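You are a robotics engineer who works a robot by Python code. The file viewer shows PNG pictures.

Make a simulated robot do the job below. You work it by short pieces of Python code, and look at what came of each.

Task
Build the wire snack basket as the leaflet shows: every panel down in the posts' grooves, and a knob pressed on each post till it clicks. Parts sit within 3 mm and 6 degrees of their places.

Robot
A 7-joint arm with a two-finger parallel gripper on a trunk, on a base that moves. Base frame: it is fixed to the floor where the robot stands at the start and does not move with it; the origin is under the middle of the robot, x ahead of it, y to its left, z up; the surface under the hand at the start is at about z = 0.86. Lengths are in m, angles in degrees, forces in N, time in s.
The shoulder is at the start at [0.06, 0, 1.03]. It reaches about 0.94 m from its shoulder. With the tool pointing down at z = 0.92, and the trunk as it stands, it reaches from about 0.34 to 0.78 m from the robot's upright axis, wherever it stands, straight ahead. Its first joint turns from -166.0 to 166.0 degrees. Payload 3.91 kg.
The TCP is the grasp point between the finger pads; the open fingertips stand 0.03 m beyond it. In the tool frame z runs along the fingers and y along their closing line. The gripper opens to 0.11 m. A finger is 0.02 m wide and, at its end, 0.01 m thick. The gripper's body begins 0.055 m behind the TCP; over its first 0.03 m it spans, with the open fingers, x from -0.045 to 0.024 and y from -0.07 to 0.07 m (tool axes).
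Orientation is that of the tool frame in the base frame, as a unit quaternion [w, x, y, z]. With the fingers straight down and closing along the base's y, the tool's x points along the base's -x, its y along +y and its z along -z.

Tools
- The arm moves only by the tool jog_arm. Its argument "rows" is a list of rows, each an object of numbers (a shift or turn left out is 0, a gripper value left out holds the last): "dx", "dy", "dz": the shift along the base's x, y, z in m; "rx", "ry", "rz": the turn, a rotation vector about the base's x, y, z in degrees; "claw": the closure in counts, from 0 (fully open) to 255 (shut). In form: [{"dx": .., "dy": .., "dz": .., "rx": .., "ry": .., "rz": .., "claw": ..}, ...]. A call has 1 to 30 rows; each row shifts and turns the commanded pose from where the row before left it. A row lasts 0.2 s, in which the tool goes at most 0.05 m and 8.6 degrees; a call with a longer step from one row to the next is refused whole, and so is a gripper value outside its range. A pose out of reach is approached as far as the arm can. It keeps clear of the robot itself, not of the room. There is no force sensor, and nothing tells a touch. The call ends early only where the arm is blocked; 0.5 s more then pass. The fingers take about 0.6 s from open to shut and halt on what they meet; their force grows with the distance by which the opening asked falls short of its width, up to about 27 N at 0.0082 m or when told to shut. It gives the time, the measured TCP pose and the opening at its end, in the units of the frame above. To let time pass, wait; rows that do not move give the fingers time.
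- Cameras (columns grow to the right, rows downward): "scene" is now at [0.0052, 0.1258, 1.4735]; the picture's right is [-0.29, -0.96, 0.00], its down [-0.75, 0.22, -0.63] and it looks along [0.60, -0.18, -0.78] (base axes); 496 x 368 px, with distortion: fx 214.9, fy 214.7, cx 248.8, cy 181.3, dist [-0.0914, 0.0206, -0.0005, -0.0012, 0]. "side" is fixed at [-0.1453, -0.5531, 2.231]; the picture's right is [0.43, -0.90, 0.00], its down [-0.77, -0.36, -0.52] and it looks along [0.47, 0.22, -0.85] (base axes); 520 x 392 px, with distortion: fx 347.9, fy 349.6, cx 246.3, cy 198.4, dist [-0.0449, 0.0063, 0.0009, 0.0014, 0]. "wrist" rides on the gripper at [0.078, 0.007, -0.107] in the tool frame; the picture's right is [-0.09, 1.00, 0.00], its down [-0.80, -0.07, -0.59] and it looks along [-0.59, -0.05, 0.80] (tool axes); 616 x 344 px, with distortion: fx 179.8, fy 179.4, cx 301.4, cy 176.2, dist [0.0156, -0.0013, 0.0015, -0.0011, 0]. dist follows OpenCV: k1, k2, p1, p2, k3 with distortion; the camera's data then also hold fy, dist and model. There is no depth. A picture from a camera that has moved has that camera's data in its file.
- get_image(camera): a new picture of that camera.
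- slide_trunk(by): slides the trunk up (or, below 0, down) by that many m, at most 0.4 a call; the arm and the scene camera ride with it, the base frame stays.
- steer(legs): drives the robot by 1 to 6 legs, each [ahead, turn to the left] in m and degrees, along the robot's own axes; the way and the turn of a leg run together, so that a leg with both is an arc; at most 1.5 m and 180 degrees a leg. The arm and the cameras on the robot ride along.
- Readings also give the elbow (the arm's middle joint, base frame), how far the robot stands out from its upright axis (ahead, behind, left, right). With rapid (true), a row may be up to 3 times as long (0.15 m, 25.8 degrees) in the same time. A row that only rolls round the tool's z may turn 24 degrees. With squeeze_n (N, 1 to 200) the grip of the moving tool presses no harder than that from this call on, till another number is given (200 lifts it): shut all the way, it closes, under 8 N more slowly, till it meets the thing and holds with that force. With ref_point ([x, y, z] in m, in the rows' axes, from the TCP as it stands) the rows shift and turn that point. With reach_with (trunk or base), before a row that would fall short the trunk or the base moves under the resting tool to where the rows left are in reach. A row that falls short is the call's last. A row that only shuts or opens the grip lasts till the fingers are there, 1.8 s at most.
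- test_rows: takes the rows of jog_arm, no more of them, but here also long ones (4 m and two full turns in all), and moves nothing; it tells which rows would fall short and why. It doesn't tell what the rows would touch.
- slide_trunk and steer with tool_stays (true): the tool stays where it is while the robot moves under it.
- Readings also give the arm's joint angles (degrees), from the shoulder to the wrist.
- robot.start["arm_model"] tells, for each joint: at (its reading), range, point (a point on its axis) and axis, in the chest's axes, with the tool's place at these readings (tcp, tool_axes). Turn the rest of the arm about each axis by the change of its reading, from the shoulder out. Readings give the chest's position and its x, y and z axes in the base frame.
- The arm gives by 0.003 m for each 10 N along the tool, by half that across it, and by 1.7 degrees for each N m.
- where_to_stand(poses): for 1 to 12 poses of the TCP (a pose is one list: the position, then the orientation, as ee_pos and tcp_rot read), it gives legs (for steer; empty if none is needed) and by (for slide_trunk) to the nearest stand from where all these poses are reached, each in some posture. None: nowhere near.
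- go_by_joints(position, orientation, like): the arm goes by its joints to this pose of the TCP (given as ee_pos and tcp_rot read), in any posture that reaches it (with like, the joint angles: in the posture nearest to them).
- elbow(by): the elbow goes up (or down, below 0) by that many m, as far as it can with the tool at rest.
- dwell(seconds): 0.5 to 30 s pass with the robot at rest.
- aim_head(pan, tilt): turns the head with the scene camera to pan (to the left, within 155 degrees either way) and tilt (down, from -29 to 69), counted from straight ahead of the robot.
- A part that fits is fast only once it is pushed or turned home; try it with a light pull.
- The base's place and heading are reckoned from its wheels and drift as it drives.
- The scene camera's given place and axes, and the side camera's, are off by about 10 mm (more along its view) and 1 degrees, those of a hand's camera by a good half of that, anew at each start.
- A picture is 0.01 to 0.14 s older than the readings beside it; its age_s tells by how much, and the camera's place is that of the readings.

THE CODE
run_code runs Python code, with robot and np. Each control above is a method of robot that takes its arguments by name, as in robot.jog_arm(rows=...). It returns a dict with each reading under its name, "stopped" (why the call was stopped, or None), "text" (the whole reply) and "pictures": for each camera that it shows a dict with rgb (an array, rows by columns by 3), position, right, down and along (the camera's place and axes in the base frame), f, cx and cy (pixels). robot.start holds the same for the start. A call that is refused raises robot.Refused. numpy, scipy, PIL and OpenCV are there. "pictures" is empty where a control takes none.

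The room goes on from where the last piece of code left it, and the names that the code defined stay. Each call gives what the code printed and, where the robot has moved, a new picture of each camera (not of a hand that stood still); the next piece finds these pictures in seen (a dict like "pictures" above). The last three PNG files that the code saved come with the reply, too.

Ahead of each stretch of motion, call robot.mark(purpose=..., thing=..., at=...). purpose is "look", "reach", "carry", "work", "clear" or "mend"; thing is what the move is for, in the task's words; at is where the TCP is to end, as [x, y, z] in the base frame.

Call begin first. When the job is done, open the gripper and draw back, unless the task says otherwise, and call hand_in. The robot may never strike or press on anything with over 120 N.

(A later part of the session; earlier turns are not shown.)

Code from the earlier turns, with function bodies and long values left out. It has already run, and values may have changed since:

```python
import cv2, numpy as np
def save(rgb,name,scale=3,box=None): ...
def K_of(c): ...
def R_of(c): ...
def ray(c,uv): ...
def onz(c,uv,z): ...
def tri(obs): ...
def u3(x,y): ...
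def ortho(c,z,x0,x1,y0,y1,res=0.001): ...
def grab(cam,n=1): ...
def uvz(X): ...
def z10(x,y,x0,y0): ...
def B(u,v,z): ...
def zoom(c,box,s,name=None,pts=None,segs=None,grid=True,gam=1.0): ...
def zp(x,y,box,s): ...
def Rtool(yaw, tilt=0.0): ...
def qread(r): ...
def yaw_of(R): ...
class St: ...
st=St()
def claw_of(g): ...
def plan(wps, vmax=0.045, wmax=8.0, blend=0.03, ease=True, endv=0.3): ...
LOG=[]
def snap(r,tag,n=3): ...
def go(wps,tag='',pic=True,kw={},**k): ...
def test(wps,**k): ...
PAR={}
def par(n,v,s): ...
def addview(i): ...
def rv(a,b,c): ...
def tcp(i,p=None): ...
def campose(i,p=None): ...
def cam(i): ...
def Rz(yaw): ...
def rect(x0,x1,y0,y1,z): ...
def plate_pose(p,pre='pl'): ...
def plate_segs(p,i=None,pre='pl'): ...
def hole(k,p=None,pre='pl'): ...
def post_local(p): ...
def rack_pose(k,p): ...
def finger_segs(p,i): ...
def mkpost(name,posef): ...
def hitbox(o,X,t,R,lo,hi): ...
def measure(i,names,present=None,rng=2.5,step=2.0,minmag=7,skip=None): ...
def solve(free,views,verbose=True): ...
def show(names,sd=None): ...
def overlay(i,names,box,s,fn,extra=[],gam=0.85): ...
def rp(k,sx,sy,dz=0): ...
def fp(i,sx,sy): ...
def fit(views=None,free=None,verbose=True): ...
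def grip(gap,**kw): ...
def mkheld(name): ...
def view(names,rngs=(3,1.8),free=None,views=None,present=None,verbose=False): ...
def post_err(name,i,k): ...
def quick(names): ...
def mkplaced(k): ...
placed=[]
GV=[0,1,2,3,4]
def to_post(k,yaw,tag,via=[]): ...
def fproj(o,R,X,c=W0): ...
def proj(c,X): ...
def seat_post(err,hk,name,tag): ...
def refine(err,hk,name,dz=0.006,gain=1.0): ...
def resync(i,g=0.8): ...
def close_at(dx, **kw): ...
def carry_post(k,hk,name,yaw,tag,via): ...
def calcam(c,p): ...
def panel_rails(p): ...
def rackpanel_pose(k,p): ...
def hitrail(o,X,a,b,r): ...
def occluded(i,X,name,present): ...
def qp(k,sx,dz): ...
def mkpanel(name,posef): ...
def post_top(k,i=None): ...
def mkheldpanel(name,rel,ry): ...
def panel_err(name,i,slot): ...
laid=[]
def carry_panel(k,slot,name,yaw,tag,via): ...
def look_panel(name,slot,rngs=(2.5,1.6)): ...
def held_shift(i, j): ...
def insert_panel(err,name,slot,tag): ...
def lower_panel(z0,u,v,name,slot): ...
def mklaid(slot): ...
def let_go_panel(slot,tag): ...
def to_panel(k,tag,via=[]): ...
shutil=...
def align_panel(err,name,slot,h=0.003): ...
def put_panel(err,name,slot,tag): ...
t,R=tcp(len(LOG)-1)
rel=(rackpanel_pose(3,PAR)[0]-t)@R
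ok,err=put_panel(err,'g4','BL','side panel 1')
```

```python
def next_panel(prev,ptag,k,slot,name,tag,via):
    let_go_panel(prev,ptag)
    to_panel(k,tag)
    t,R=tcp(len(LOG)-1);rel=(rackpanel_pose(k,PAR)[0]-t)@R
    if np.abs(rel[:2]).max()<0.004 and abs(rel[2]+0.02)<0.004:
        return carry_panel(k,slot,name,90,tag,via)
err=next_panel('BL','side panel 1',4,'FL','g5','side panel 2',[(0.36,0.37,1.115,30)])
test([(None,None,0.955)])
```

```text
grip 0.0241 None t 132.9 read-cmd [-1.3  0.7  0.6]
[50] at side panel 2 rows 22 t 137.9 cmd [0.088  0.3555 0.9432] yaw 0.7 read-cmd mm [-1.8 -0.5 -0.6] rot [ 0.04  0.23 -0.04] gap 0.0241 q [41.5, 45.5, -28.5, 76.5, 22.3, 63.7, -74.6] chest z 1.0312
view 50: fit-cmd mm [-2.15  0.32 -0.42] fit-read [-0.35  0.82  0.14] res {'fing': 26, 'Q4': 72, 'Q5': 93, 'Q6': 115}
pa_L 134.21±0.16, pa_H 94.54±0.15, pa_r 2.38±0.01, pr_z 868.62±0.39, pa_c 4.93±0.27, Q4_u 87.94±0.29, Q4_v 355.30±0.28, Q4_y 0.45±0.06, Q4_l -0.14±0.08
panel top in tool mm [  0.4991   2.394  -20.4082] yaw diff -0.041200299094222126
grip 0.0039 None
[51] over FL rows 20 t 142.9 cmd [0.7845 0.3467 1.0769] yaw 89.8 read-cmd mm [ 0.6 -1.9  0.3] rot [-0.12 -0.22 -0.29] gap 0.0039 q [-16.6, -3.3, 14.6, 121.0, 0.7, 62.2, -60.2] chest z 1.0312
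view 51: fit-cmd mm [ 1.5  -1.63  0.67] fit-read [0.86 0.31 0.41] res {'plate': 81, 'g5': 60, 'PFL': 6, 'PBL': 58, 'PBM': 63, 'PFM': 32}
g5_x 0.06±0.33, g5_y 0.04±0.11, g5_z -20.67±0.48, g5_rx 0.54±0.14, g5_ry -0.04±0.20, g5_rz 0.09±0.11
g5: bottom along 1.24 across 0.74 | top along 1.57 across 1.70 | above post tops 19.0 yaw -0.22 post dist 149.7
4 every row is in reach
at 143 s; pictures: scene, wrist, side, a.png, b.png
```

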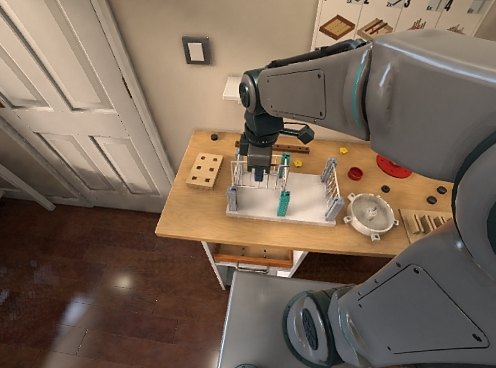

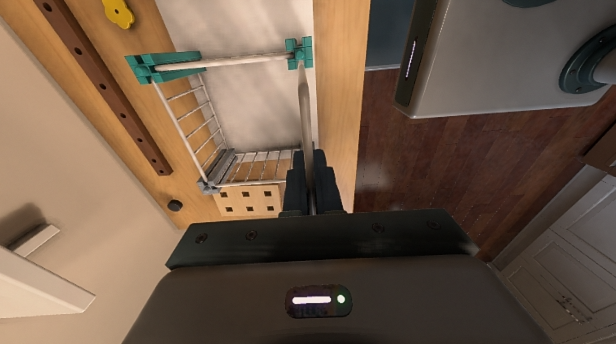

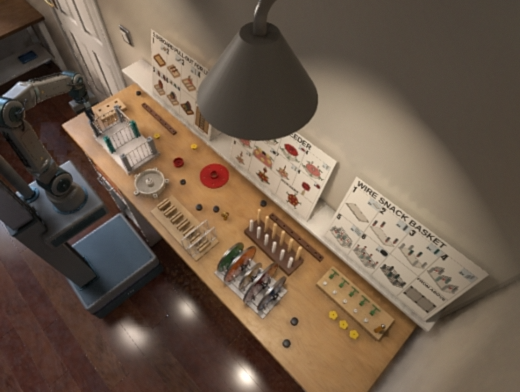

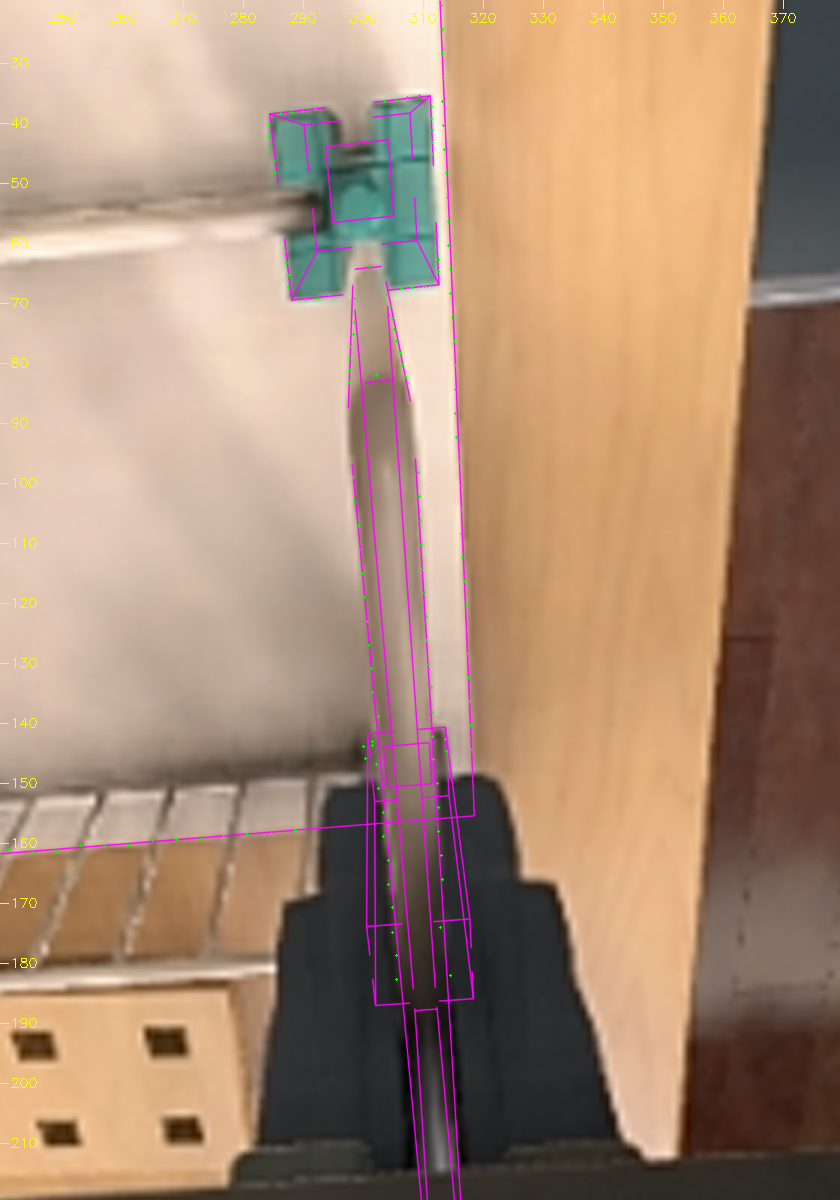

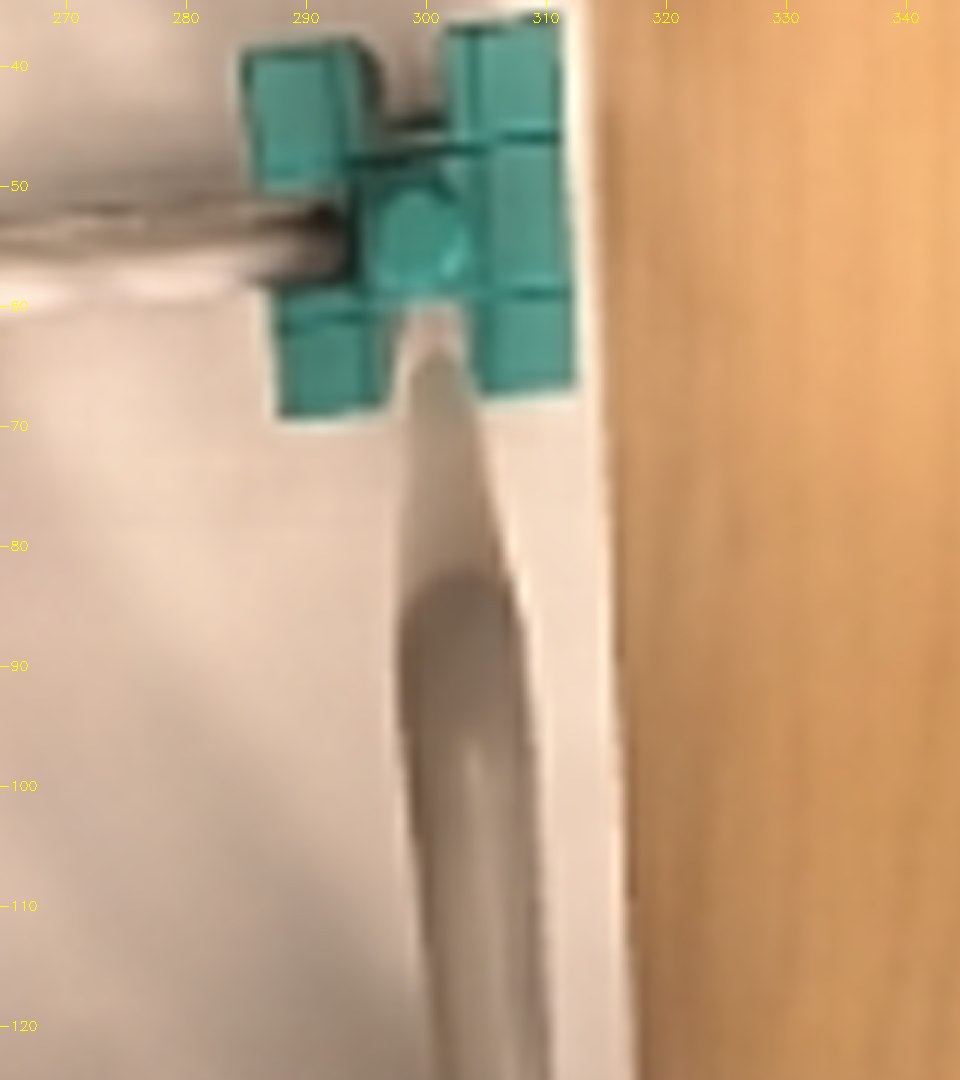

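```python
ok,err=put_panel(err,'g5','FL','side panel 2');print(ok)
if ok:
    shutil.copy('a.png','c.png')
    err=next_panel('FL','side panel 2',5,'BR','g6','side panel 3',[(0.30,0.41,1.115,35)])
```

```text
[52] align rows 4 t 144.1 cmd [0.7848 0.3458 1.0613] yaw 90.0 read-cmd mm [ 0.8  0.2 -0.9] rot [-0.12 -0.22 -0.4 ] gap 0.0039 q [-16.6, -2.2, 14.6, 122.7, 0.4, 59.4, -59.9] chest z 1.0312
view 52: fit-cmd mm [ 0.33  0.37 -0.21] fit-read [-0.52  0.21  0.65] res {'plate': 72, 'g5': 58, 'PBL': 45, 'PBM': 73, 'PFM': 36}
g5_x 0.09±0.28, g5_y -0.00±0.09, g5_z -20.91±0.46, g5_rx 0.58±0.10, g5_ry -0.02±0.18, g5_rz 0.14±0.10
g5: bottom along 0.21 across -0.63 | top along 0.61 across 0.55 | above post tops 2.8 yaw -0.35 post dist 149.7
[53] enter rows 4 t 145.2 cmd [0.7849 0.3455 1.0483] yaw 90.2 read-cmd mm [-0.4  0.2  1.6] rot [-0.12 -0.22 -0.11] gap 0.0039 q [-16.7, -1.4, 14.8, 124.1, 0.2, 57.2, -60.1] chest z 1.0312
view 53: fit-cmd mm [0.55 0.02 0.42] fit-read [ 0.9  -0.21 -1.15] res {'plate': 69, 'PBL': 48, 'PBM': 81, 'PFM': 40, 'g5': 58}
   z fit 1.0488
rot 0.05 tip res [] side res [np.float64(0.1), np.float64(0.1)]
[54] down rows 7 t 147.0 cmd [0.7845 0.3464 0.9556] yaw 90.2 read-cmd mm [0.4 0.6 1.3] rot [-0.22 -0.29 -0.11] gap 0.0039 q [-17.5, 7.8, 15.0, 131.8, -3.5, 40.7, -56.5] chest z 1.0312
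view 54: fit-cmd mm [ 0.32 -0.3   0.79] fit-read [-0.06 -0.94 -0.48] res {'plate': 76, 'PBL': 22, 'PBM': 82, 'PFM': 92, 'g5': 38}
   z fit 0.9564
g5: bottom along -0.02 across -0.91 | top along 0.32 across 0.63 | above post tops -101.8 yaw 0.13 post dist 149.7
bottom above plate mm 0.4
True
grip 0.0239 None t 147.5 read-cmd [-0.9  0.3 -1.9]
[55] at side panel 3 rows 23 t 152.8 cmd [0.0408 0.3559 0.943 ] yaw 0.7 read-cmd mm [-0.4 -0.  -0.1] rot [ 0.02  0.11 -0.38] gap 0.0239 q [45.3, 52.1, -30.0, 64.1, 24.8, 69.8, -75.5] chest z 1.0307
view 55: fit-cmd mm [-0.95  0.38  0.06] fit-read [-0.58  0.42  0.14] res {'fing': 26, 'Q5': 72, 'Q6': 90}
pa_L 134.13±0.14, pa_H 94.47±0.14, pa_r 2.39±0.01, pr_z 868.54±0.37, pa_c 4.88±0.27, Q5_u 40.95±0.30, Q5_v 355.80±0.27, Q5_y 0.48±0.06, Q5_l -0.05±0.08
panel top in tool mm [  0.4955   1.1956 -19.974 ] yaw diff 0.2717639513297908
grip 0.0045 None
[56] over BR rows 18 t 157.9 cmd [0.6338 0.4962 1.0771] yaw 89.8 read-cmd mm [ 1.4 -0.5 -0.5] rot [-0.25 -0.04 -0.45] gap 0.0045 q [-6.8, 11.7, -2.9, 103.0, 0.6, 65.1, -87.1] chest z 1.0291
view 56: fit-cmd mm [ 1.17  0.31 -1.23] fit-read [-0.22  0.84 -0.68] res {'plate': 87, 'g6': 61, 'PFL': 3, 'PFR': 76, 'PBR': 32, 'PBM': 4, 'PFM': 43}
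g6_x -0.14±0.43, g6_y 0.05±0.11, g6_z -20.24±0.48, g6_rx 0.87±0.16, g6_ry -0.03±0.24, g6_rz 0.02±0.12
g6: bottom along 1.50 across -1.82 | top along 1.40 across -0.14 | above post tops 17.1 yaw -0.29 post dist 150.5
at 158 s; pictures: scene, wrist, side, c.png, a.png, b.png
```

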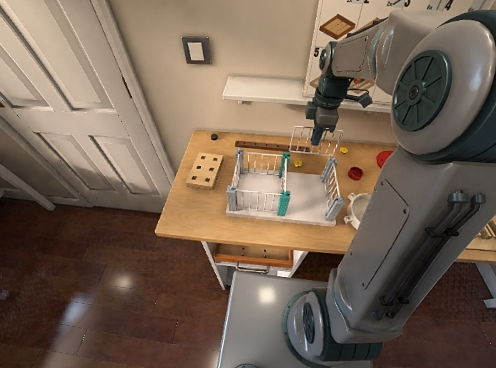

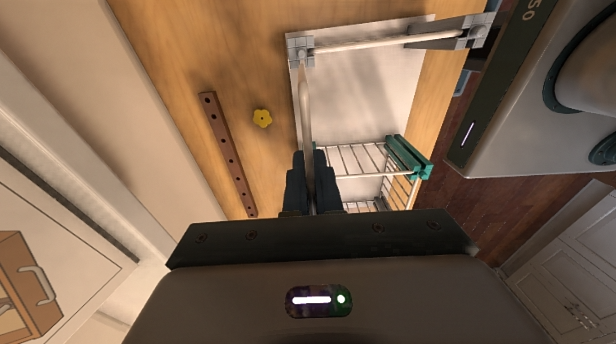

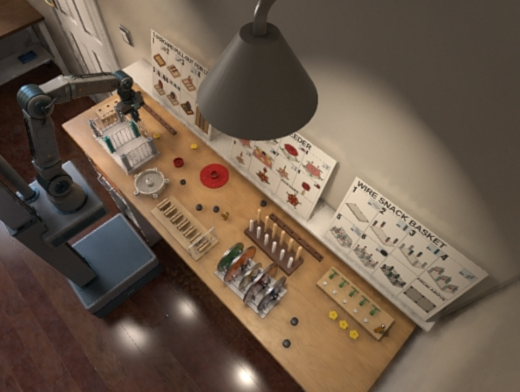

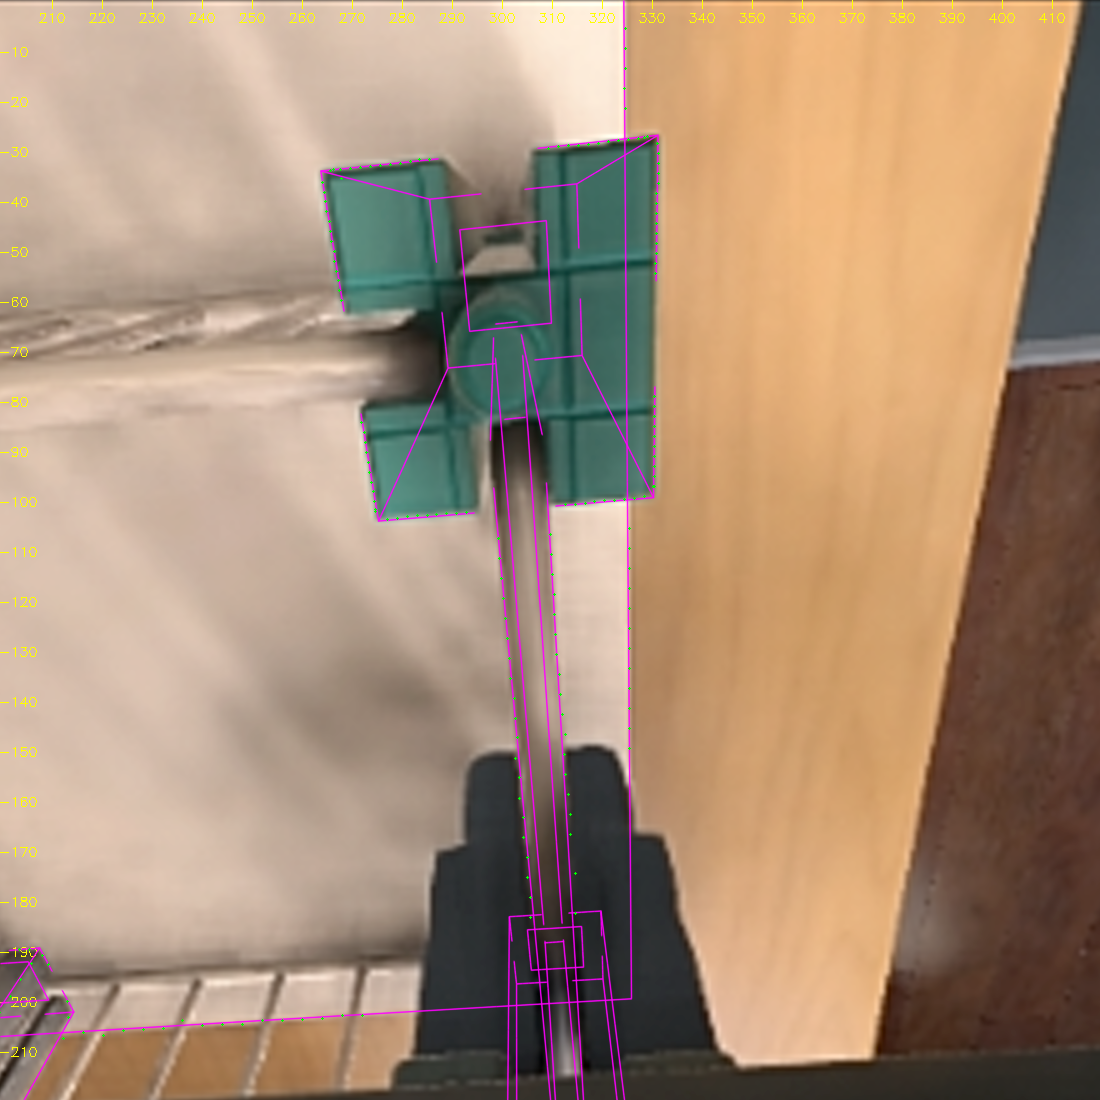

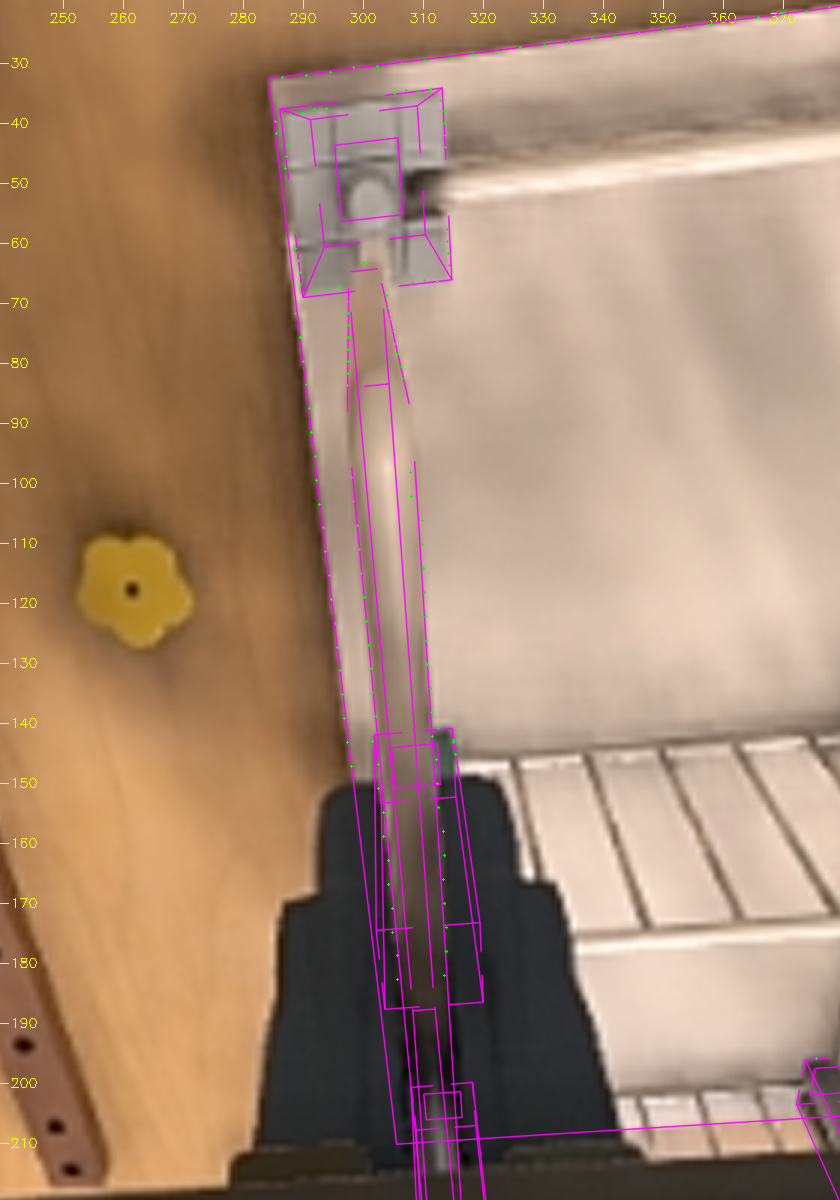

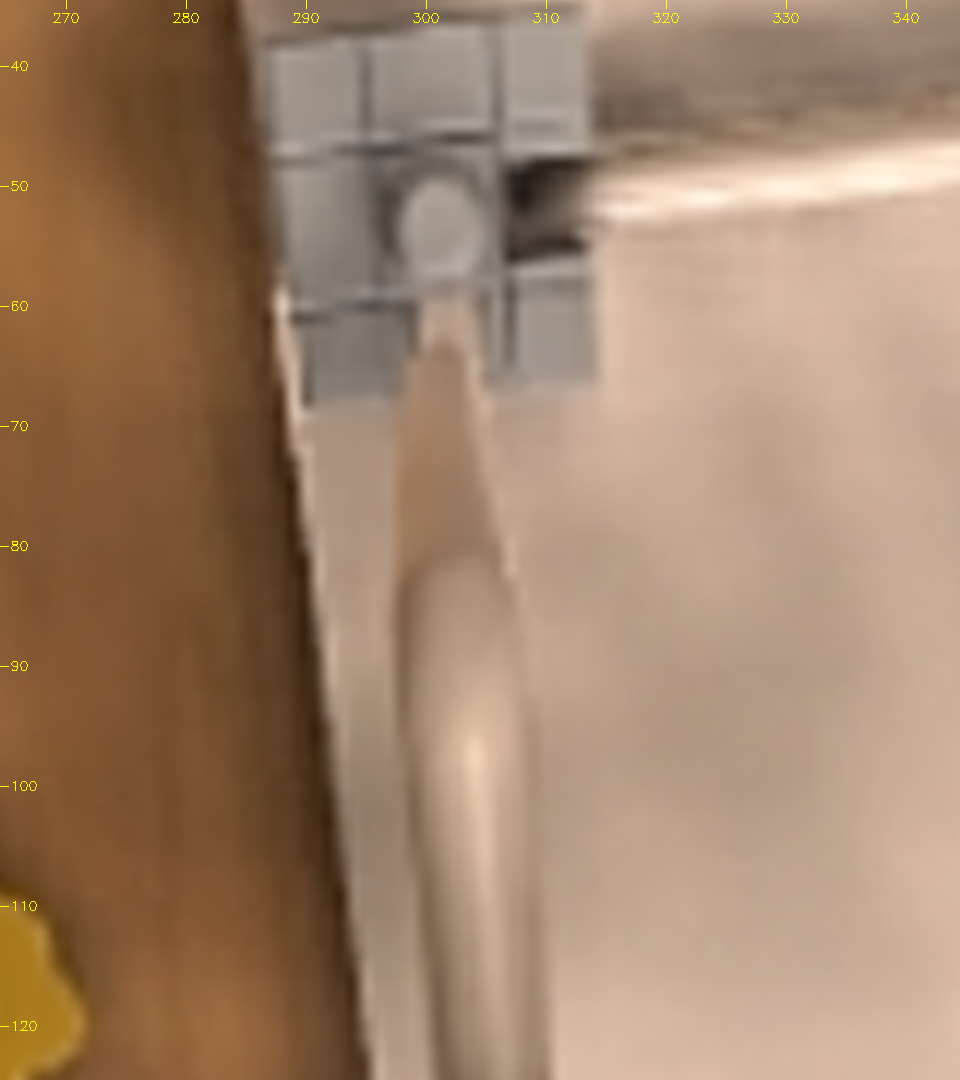

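```python
par('g6_x',0.0009,0.0005)
for rng in (1.6,1.6):
    measure(56,['g6'],present=['g6']+placed+laid,rng=rng,minmag=4); sd=fit(GV,None,False)
show([n for n in PAR if n.startswith('g6')],sd)
overlay(56,['g6'],(270,40,340,120),12,'a.png')
err=panel_err('g6',56,'BR')
```

```text
g6_x 0.55±0.28, g6_y 0.05±0.11, g6_z -20.21±0.48, g6_rx 0.90±0.16, g6_ry -0.07±0.22, g6_rz 0.02±0.12
g6: bottom along 0.88 across -1.87 | top along 0.72 across -0.14 | above post tops 17.0 yaw -0.29 post dist 150.5
at 158 s; pictures: a.png
```

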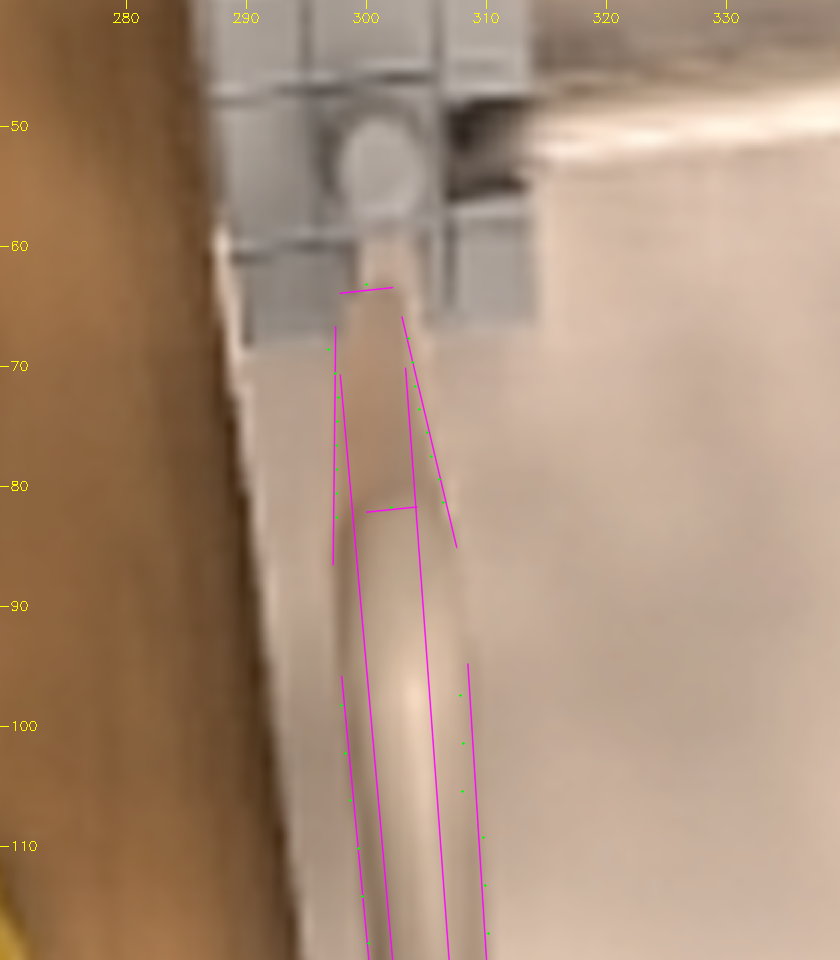

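```python
ok,err=put_panel(err,'g6','BR','side panel 3');print(ok)
if ok:
    shutil.copy('a.png','c.png')
    err=next_panel('BR','side panel 3',6,'FR','g7','side panel 4',[(0.27,0.37,1.115,35)])
    test([(None,None,0.955)])
```

```text
[57] align rows 3 t 158.8 cmd [0.6341 0.4946 1.0625] yaw 90.0 read-cmd mm [0.8 1.3 0.6] rot [-0.09 -0.06 -0.02] gap 0.0045 q [-6.7, 12.2, -2.8, 104.8, 0.6, 62.9, -87.7] chest z 1.0291
view 57: fit-cmd mm [ 0.31  0.68 -0.19] fit-read [-0.45 -0.59 -0.81] res {'plate': 90, 'g6': 62, 'PFR': 83, 'PBR': 36, 'PFM': 46}
g6_x 0.50±0.25, g6_y 0.05±0.09, g6_z -20.41±0.46, g6_rx 0.91±0.11, g6_ry -0.01±0.20, g6_rz 0.01±0.10
g6: bottom along 0.24 across -0.51 | top along 0.22 across 1.09 | above post tops 3.6 yaw 0.15 post dist 150.5
[58] enter rows 4 t 159.7 cmd [0.6341 0.4947 1.0487] yaw 89.9 read-cmd mm [-0.4 -0.4  0.5] rot [-0.25 -0.04  0.07] gap 0.0045 q [-6.6, 12.9, -2.7, 106.2, 0.6, 60.8, -87.7] chest z 1.0291
view 58: fit-cmd mm [0.3  0.19 0.69] fit-read [0.7  0.55 0.21] res {'plate': 92, 'PFR': 93, 'PBR': 41, 'PFM': 52, 'g6': 61}
   z fit 1.0494
rot 0.05 tip res [] side res [np.float64(-0.31), np.float64(0.27)]
[59] down rows 7 t 161.4 cmd [0.6342 0.496  0.956 ] yaw 89.9 read-cmd mm [ 0.7 -0.2  2.5] rot [-0.25 -0.04  0.17] gap 0.0045 q [-7.7, 20.1, -4.1, 113.0, 1.8, 46.8, -88.7] chest z 1.0296
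view 59: fit-cmd mm [0.74 0.12 1.93] fit-read [ 0.08  0.35 -0.54] res {'plate': 76, 'PFR': 63, 'PBR': 89, 'PFM': 22, 'g6': 37}
   z fit 0.9580
g6: bottom along 0.68 across -1.44 | top along 0.68 across 0.38 | above post tops -100.7 yaw 0.18 post dist 150.5
bottom above plate mm 1.5
True
grip 0.0243 None t 162.0 read-cmd [ 1.  -0.5 -0.6]
[60] at side panel 4 rows 21 t 166.8 cmd [-0.0063  0.3567  0.9429] yaw 0.7 read-cmd mm [ 0.8 -0.1  0.6] rot [ 0.04  0.23 -0.16] gap 0.0243 q [51.1, 60.7, -30.0, 46.1, 26.4, 78.4, -74.7] chest z 1.0295
view 60: fit-cmd mm [-0.28 -0.36  0.68] fit-read [-1.1  -0.25  0.09] res {'fing': 26, 'Q6': 41}
pa_L 133.97±0.13, pa_H 94.44±0.14, pa_r 2.39±0.01, pr_z 868.53±0.37, pa_c 4.88±0.27, Q6_u -6.64±0.30, Q6_v 356.63±0.28, Q6_y 0.41±0.06, Q6_l -0.49±0.08
panel top in tool mm [ -0.3454   0.8552 -19.3754] yaw diff -0.2398321055046626
grip 0.0041 None
[61] over FR rows 19 t 171.8 cmd [0.6343 0.3464 1.0776] yaw 89.9 read-cmd mm [ 0.2 -2.   1.1] rot [-0.2   0.28 -0.14] gap 0.0041 q [-5.8, -10.3, -0.1, 127.7, 0.2, 62.5, -85.5] chest z 1.0295
view 61: fit-cmd mm [ 0.43 -0.6   0.81] fit-read [ 0.19  1.44 -0.25] res {'plate': 91, 'g7': 61, 'PFR': 32, 'PBR': 63, 'PBL': 3, 'PBM': 57, 'PFM': 6}
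g7_x 0.49±0.33, g7_y 0.00±0.11, g7_z -19.60±0.48, g7_rx 0.32±0.12, g7_ry 0.10±0.21, g7_rz 0.09±0.12
g7: bottom along 0.16 across 0.07 | top along -0.13 across 0.51 | above post tops 19.1 yaw -0.22 post dist 150.7
4 every row is in reach
at 172 s; pictures: scene, wrist, side, c.png, a.png, b.png
```

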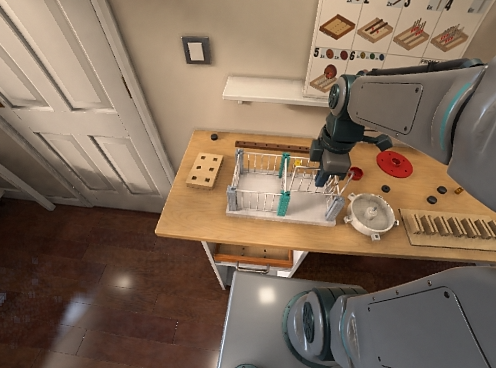

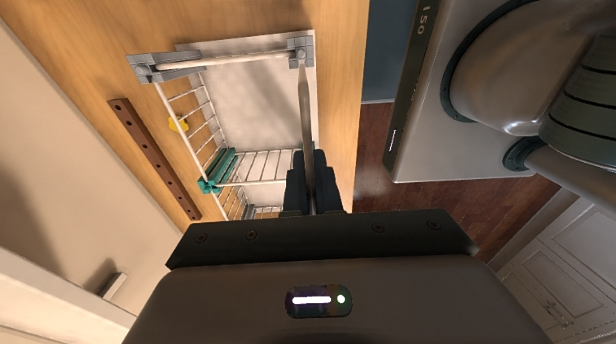

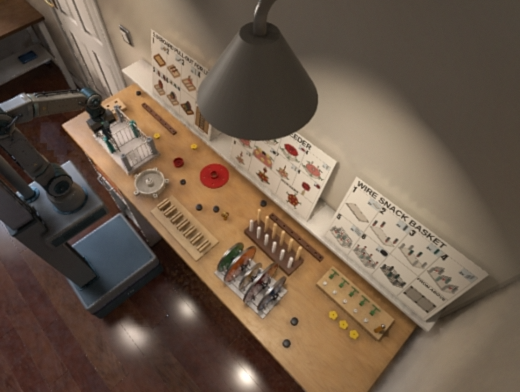

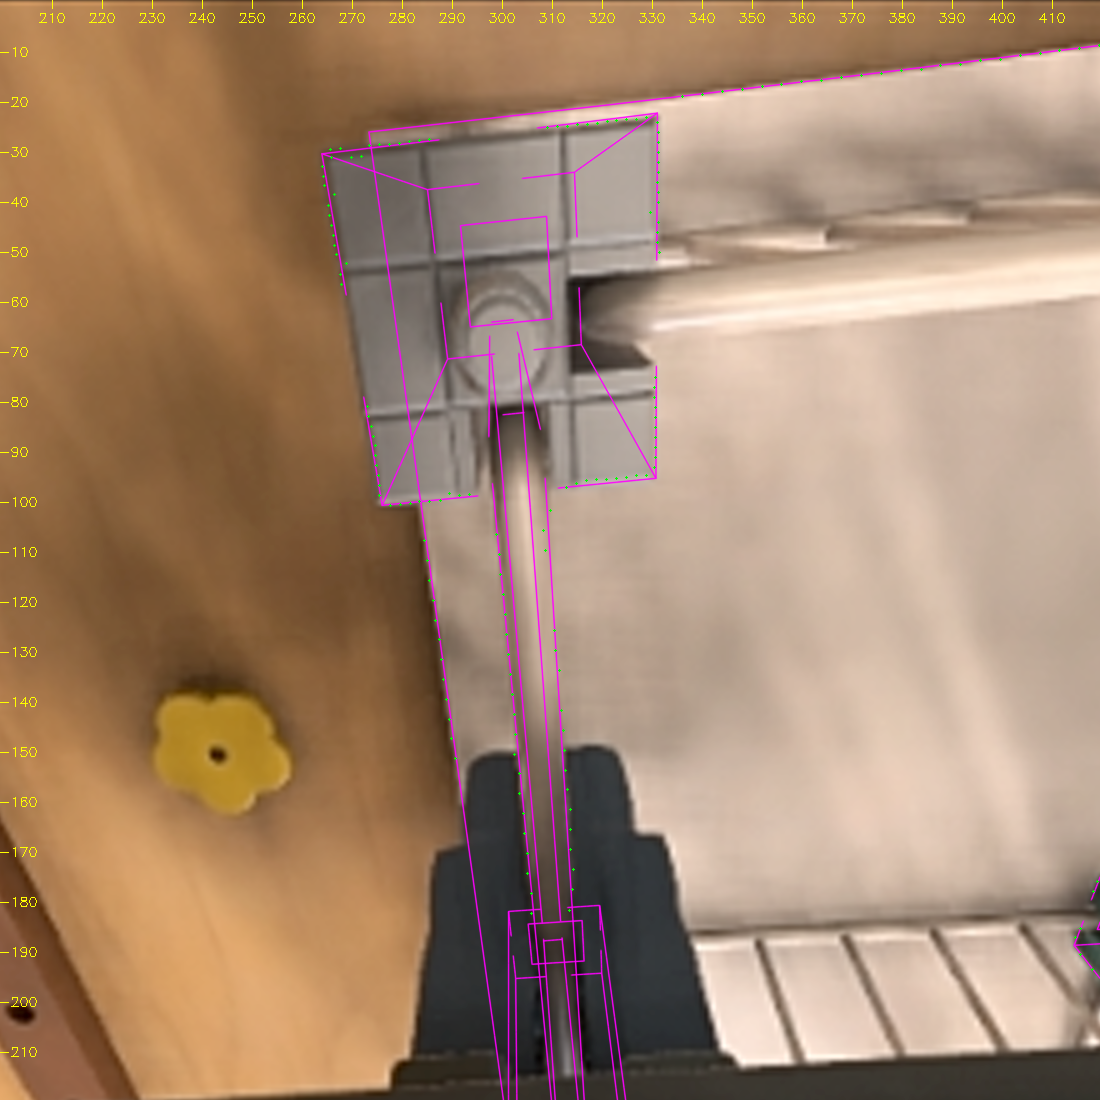

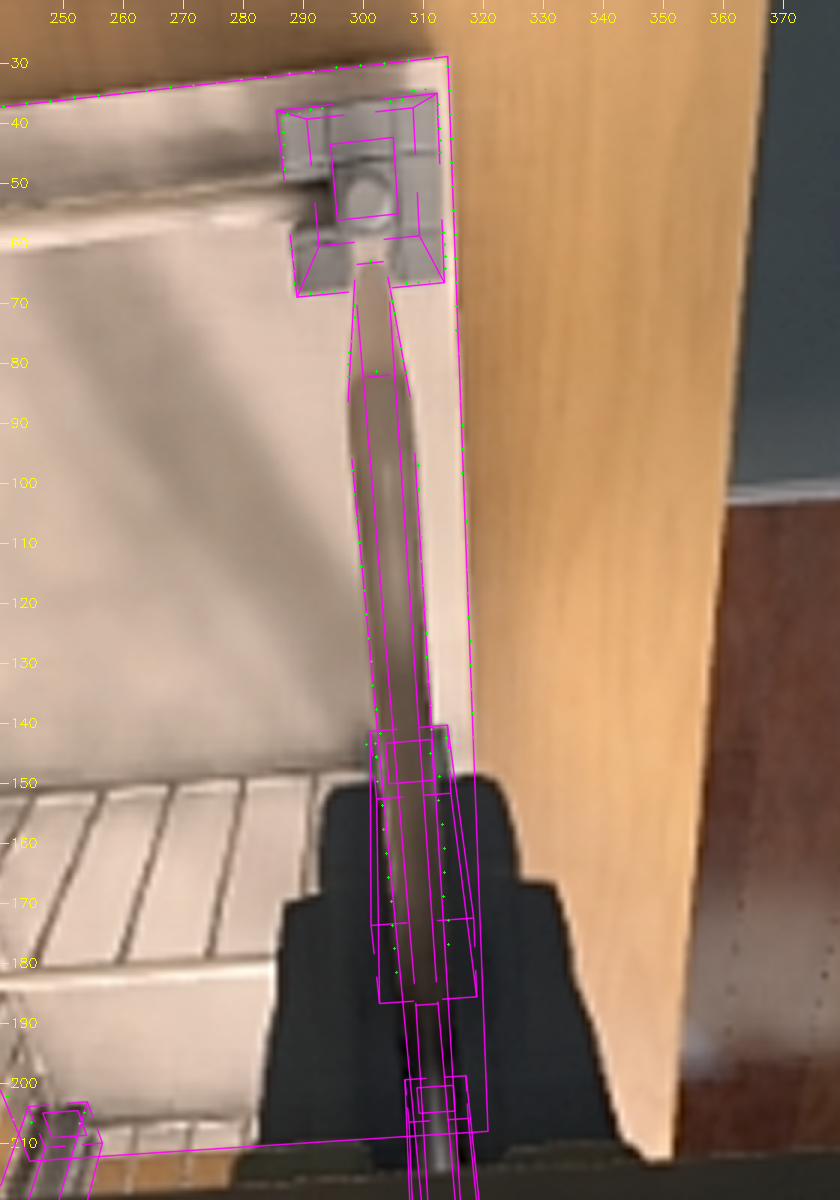

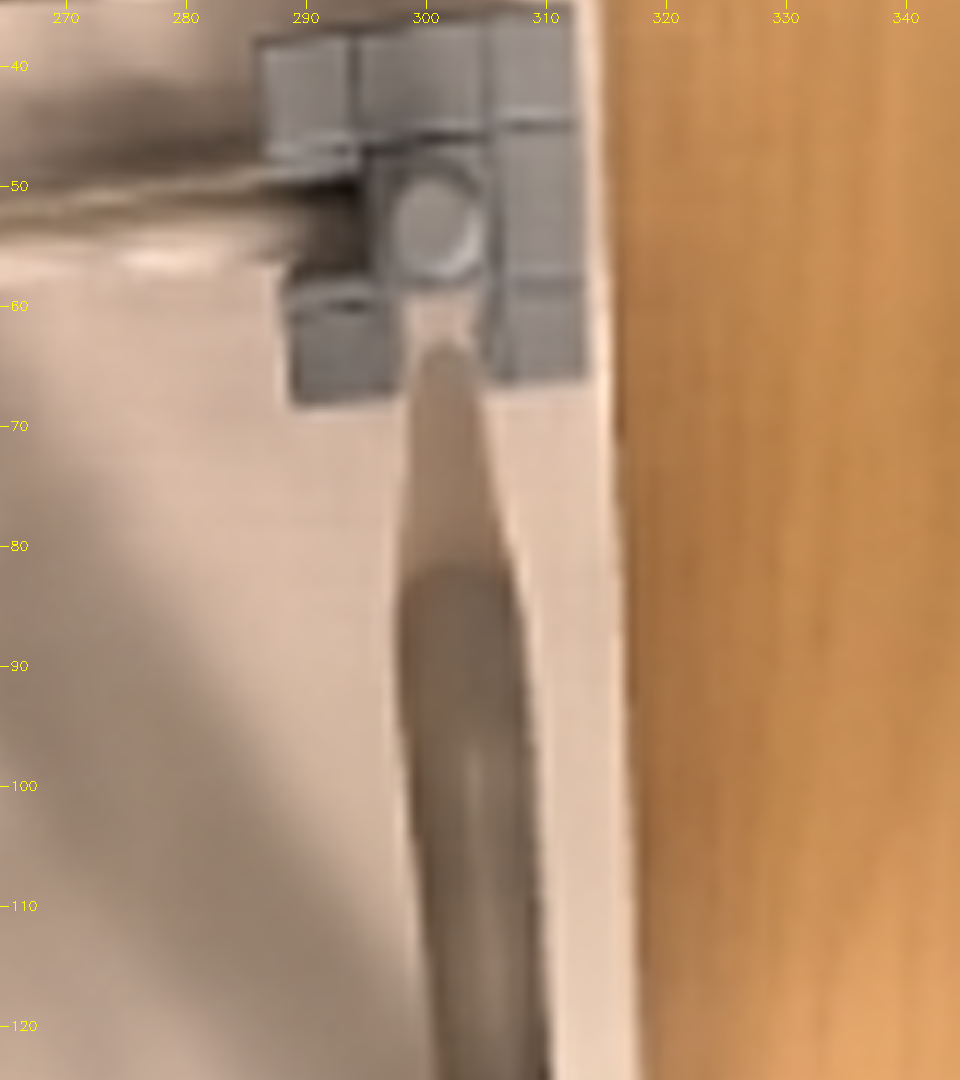

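```python
ok,err=put_panel(err,'g7','FR','side panel 4');print(ok)
if ok:
    let_go_panel('FR','side panel 4')
    zoom(grab('scene',3),(205,115,405,245),7,'b.png',gam=0.8)
```

```text
[62] align rows 4 t 172.8 cmd [0.6346 0.3459 1.062 ] yaw 90.0 read-cmd mm [-0.1 -0.1 -0.3] rot [-0.19  0.28 -0.31] gap 0.0041 q [-5.8, -9.2, -0.1, 129.5, 0.2, 59.6, -85.4] chest z 1.0294
view 62: fit-cmd mm [0.76 0.15 0.26] fit-read [0.88 0.23 0.52] res {'plate': 84, 'g7': 61, 'PFR': 36, 'PBR': 71, 'PBM': 45, 'PFM': 2}
g7_x 0.55±0.27, g7_y -0.05±0.09, g7_z -19.81±0.46, g7_rx 0.37±0.10, g7_ry 0.12±0.18, g7_rz 0.15±0.10
g7: bottom along 0.57 across -0.28 | top along 0.51 across 0.25 | above post tops 3.2 yaw -0.34 post dist 150.8
[63] enter rows 4 t 173.8 cmd [0.6346 0.3457 1.049 ] yaw 90.2 read-cmd mm [ 0.7 -0.2  0. ] rot [-0.13  0.19  0.06] gap 0.0041 q [-5.9, -8.3, -0.2, 131.0, 0.2, 57.1, -86.0] chest z 1.0294
view 63: fit-cmd mm [ 0.43  0.27 -0.04] fit-read [-0.28  0.45 -0.08] res {'plate': 86, 'PFR': 40, 'PBR': 82, 'PBM': 50, 'g7': 60}
   z fit 1.0489
rot 0.06 tip res [] side res [np.float64(-0.02), np.float64(0.2)]
[64] down rows 7 t 175.5 cmd [0.6347 0.3462 0.9563] yaw 90.2 read-cmd mm [0.6 0.5 1.1] rot [-0.16  0.03  0.06] gap 0.0041 q [-6.0, 1.4, -0.2, 139.3, 0.1, 39.1, -85.8] chest z 1.0296
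view 64: fit-cmd mm [0.57 0.39 0.54] fit-read [-0.08 -0.09 -0.56] res {'plate': 86, 'PFR': 92, 'PBR': 83, 'PBM': 24, 'g7': 39}
   z fit 0.9568
g7: bottom along 0.34 across -1.08 | top along 0.45 across -0.21 | above post tops -102.2 yaw 0.16 post dist 150.8
bottom above plate mm -0.0
True
grip 0.0242 None t 176.0 read-cmd [ 1.7  0.1 -1.9]
at 176 s; pictures: scene, wrist, side, a.png, b.png
```

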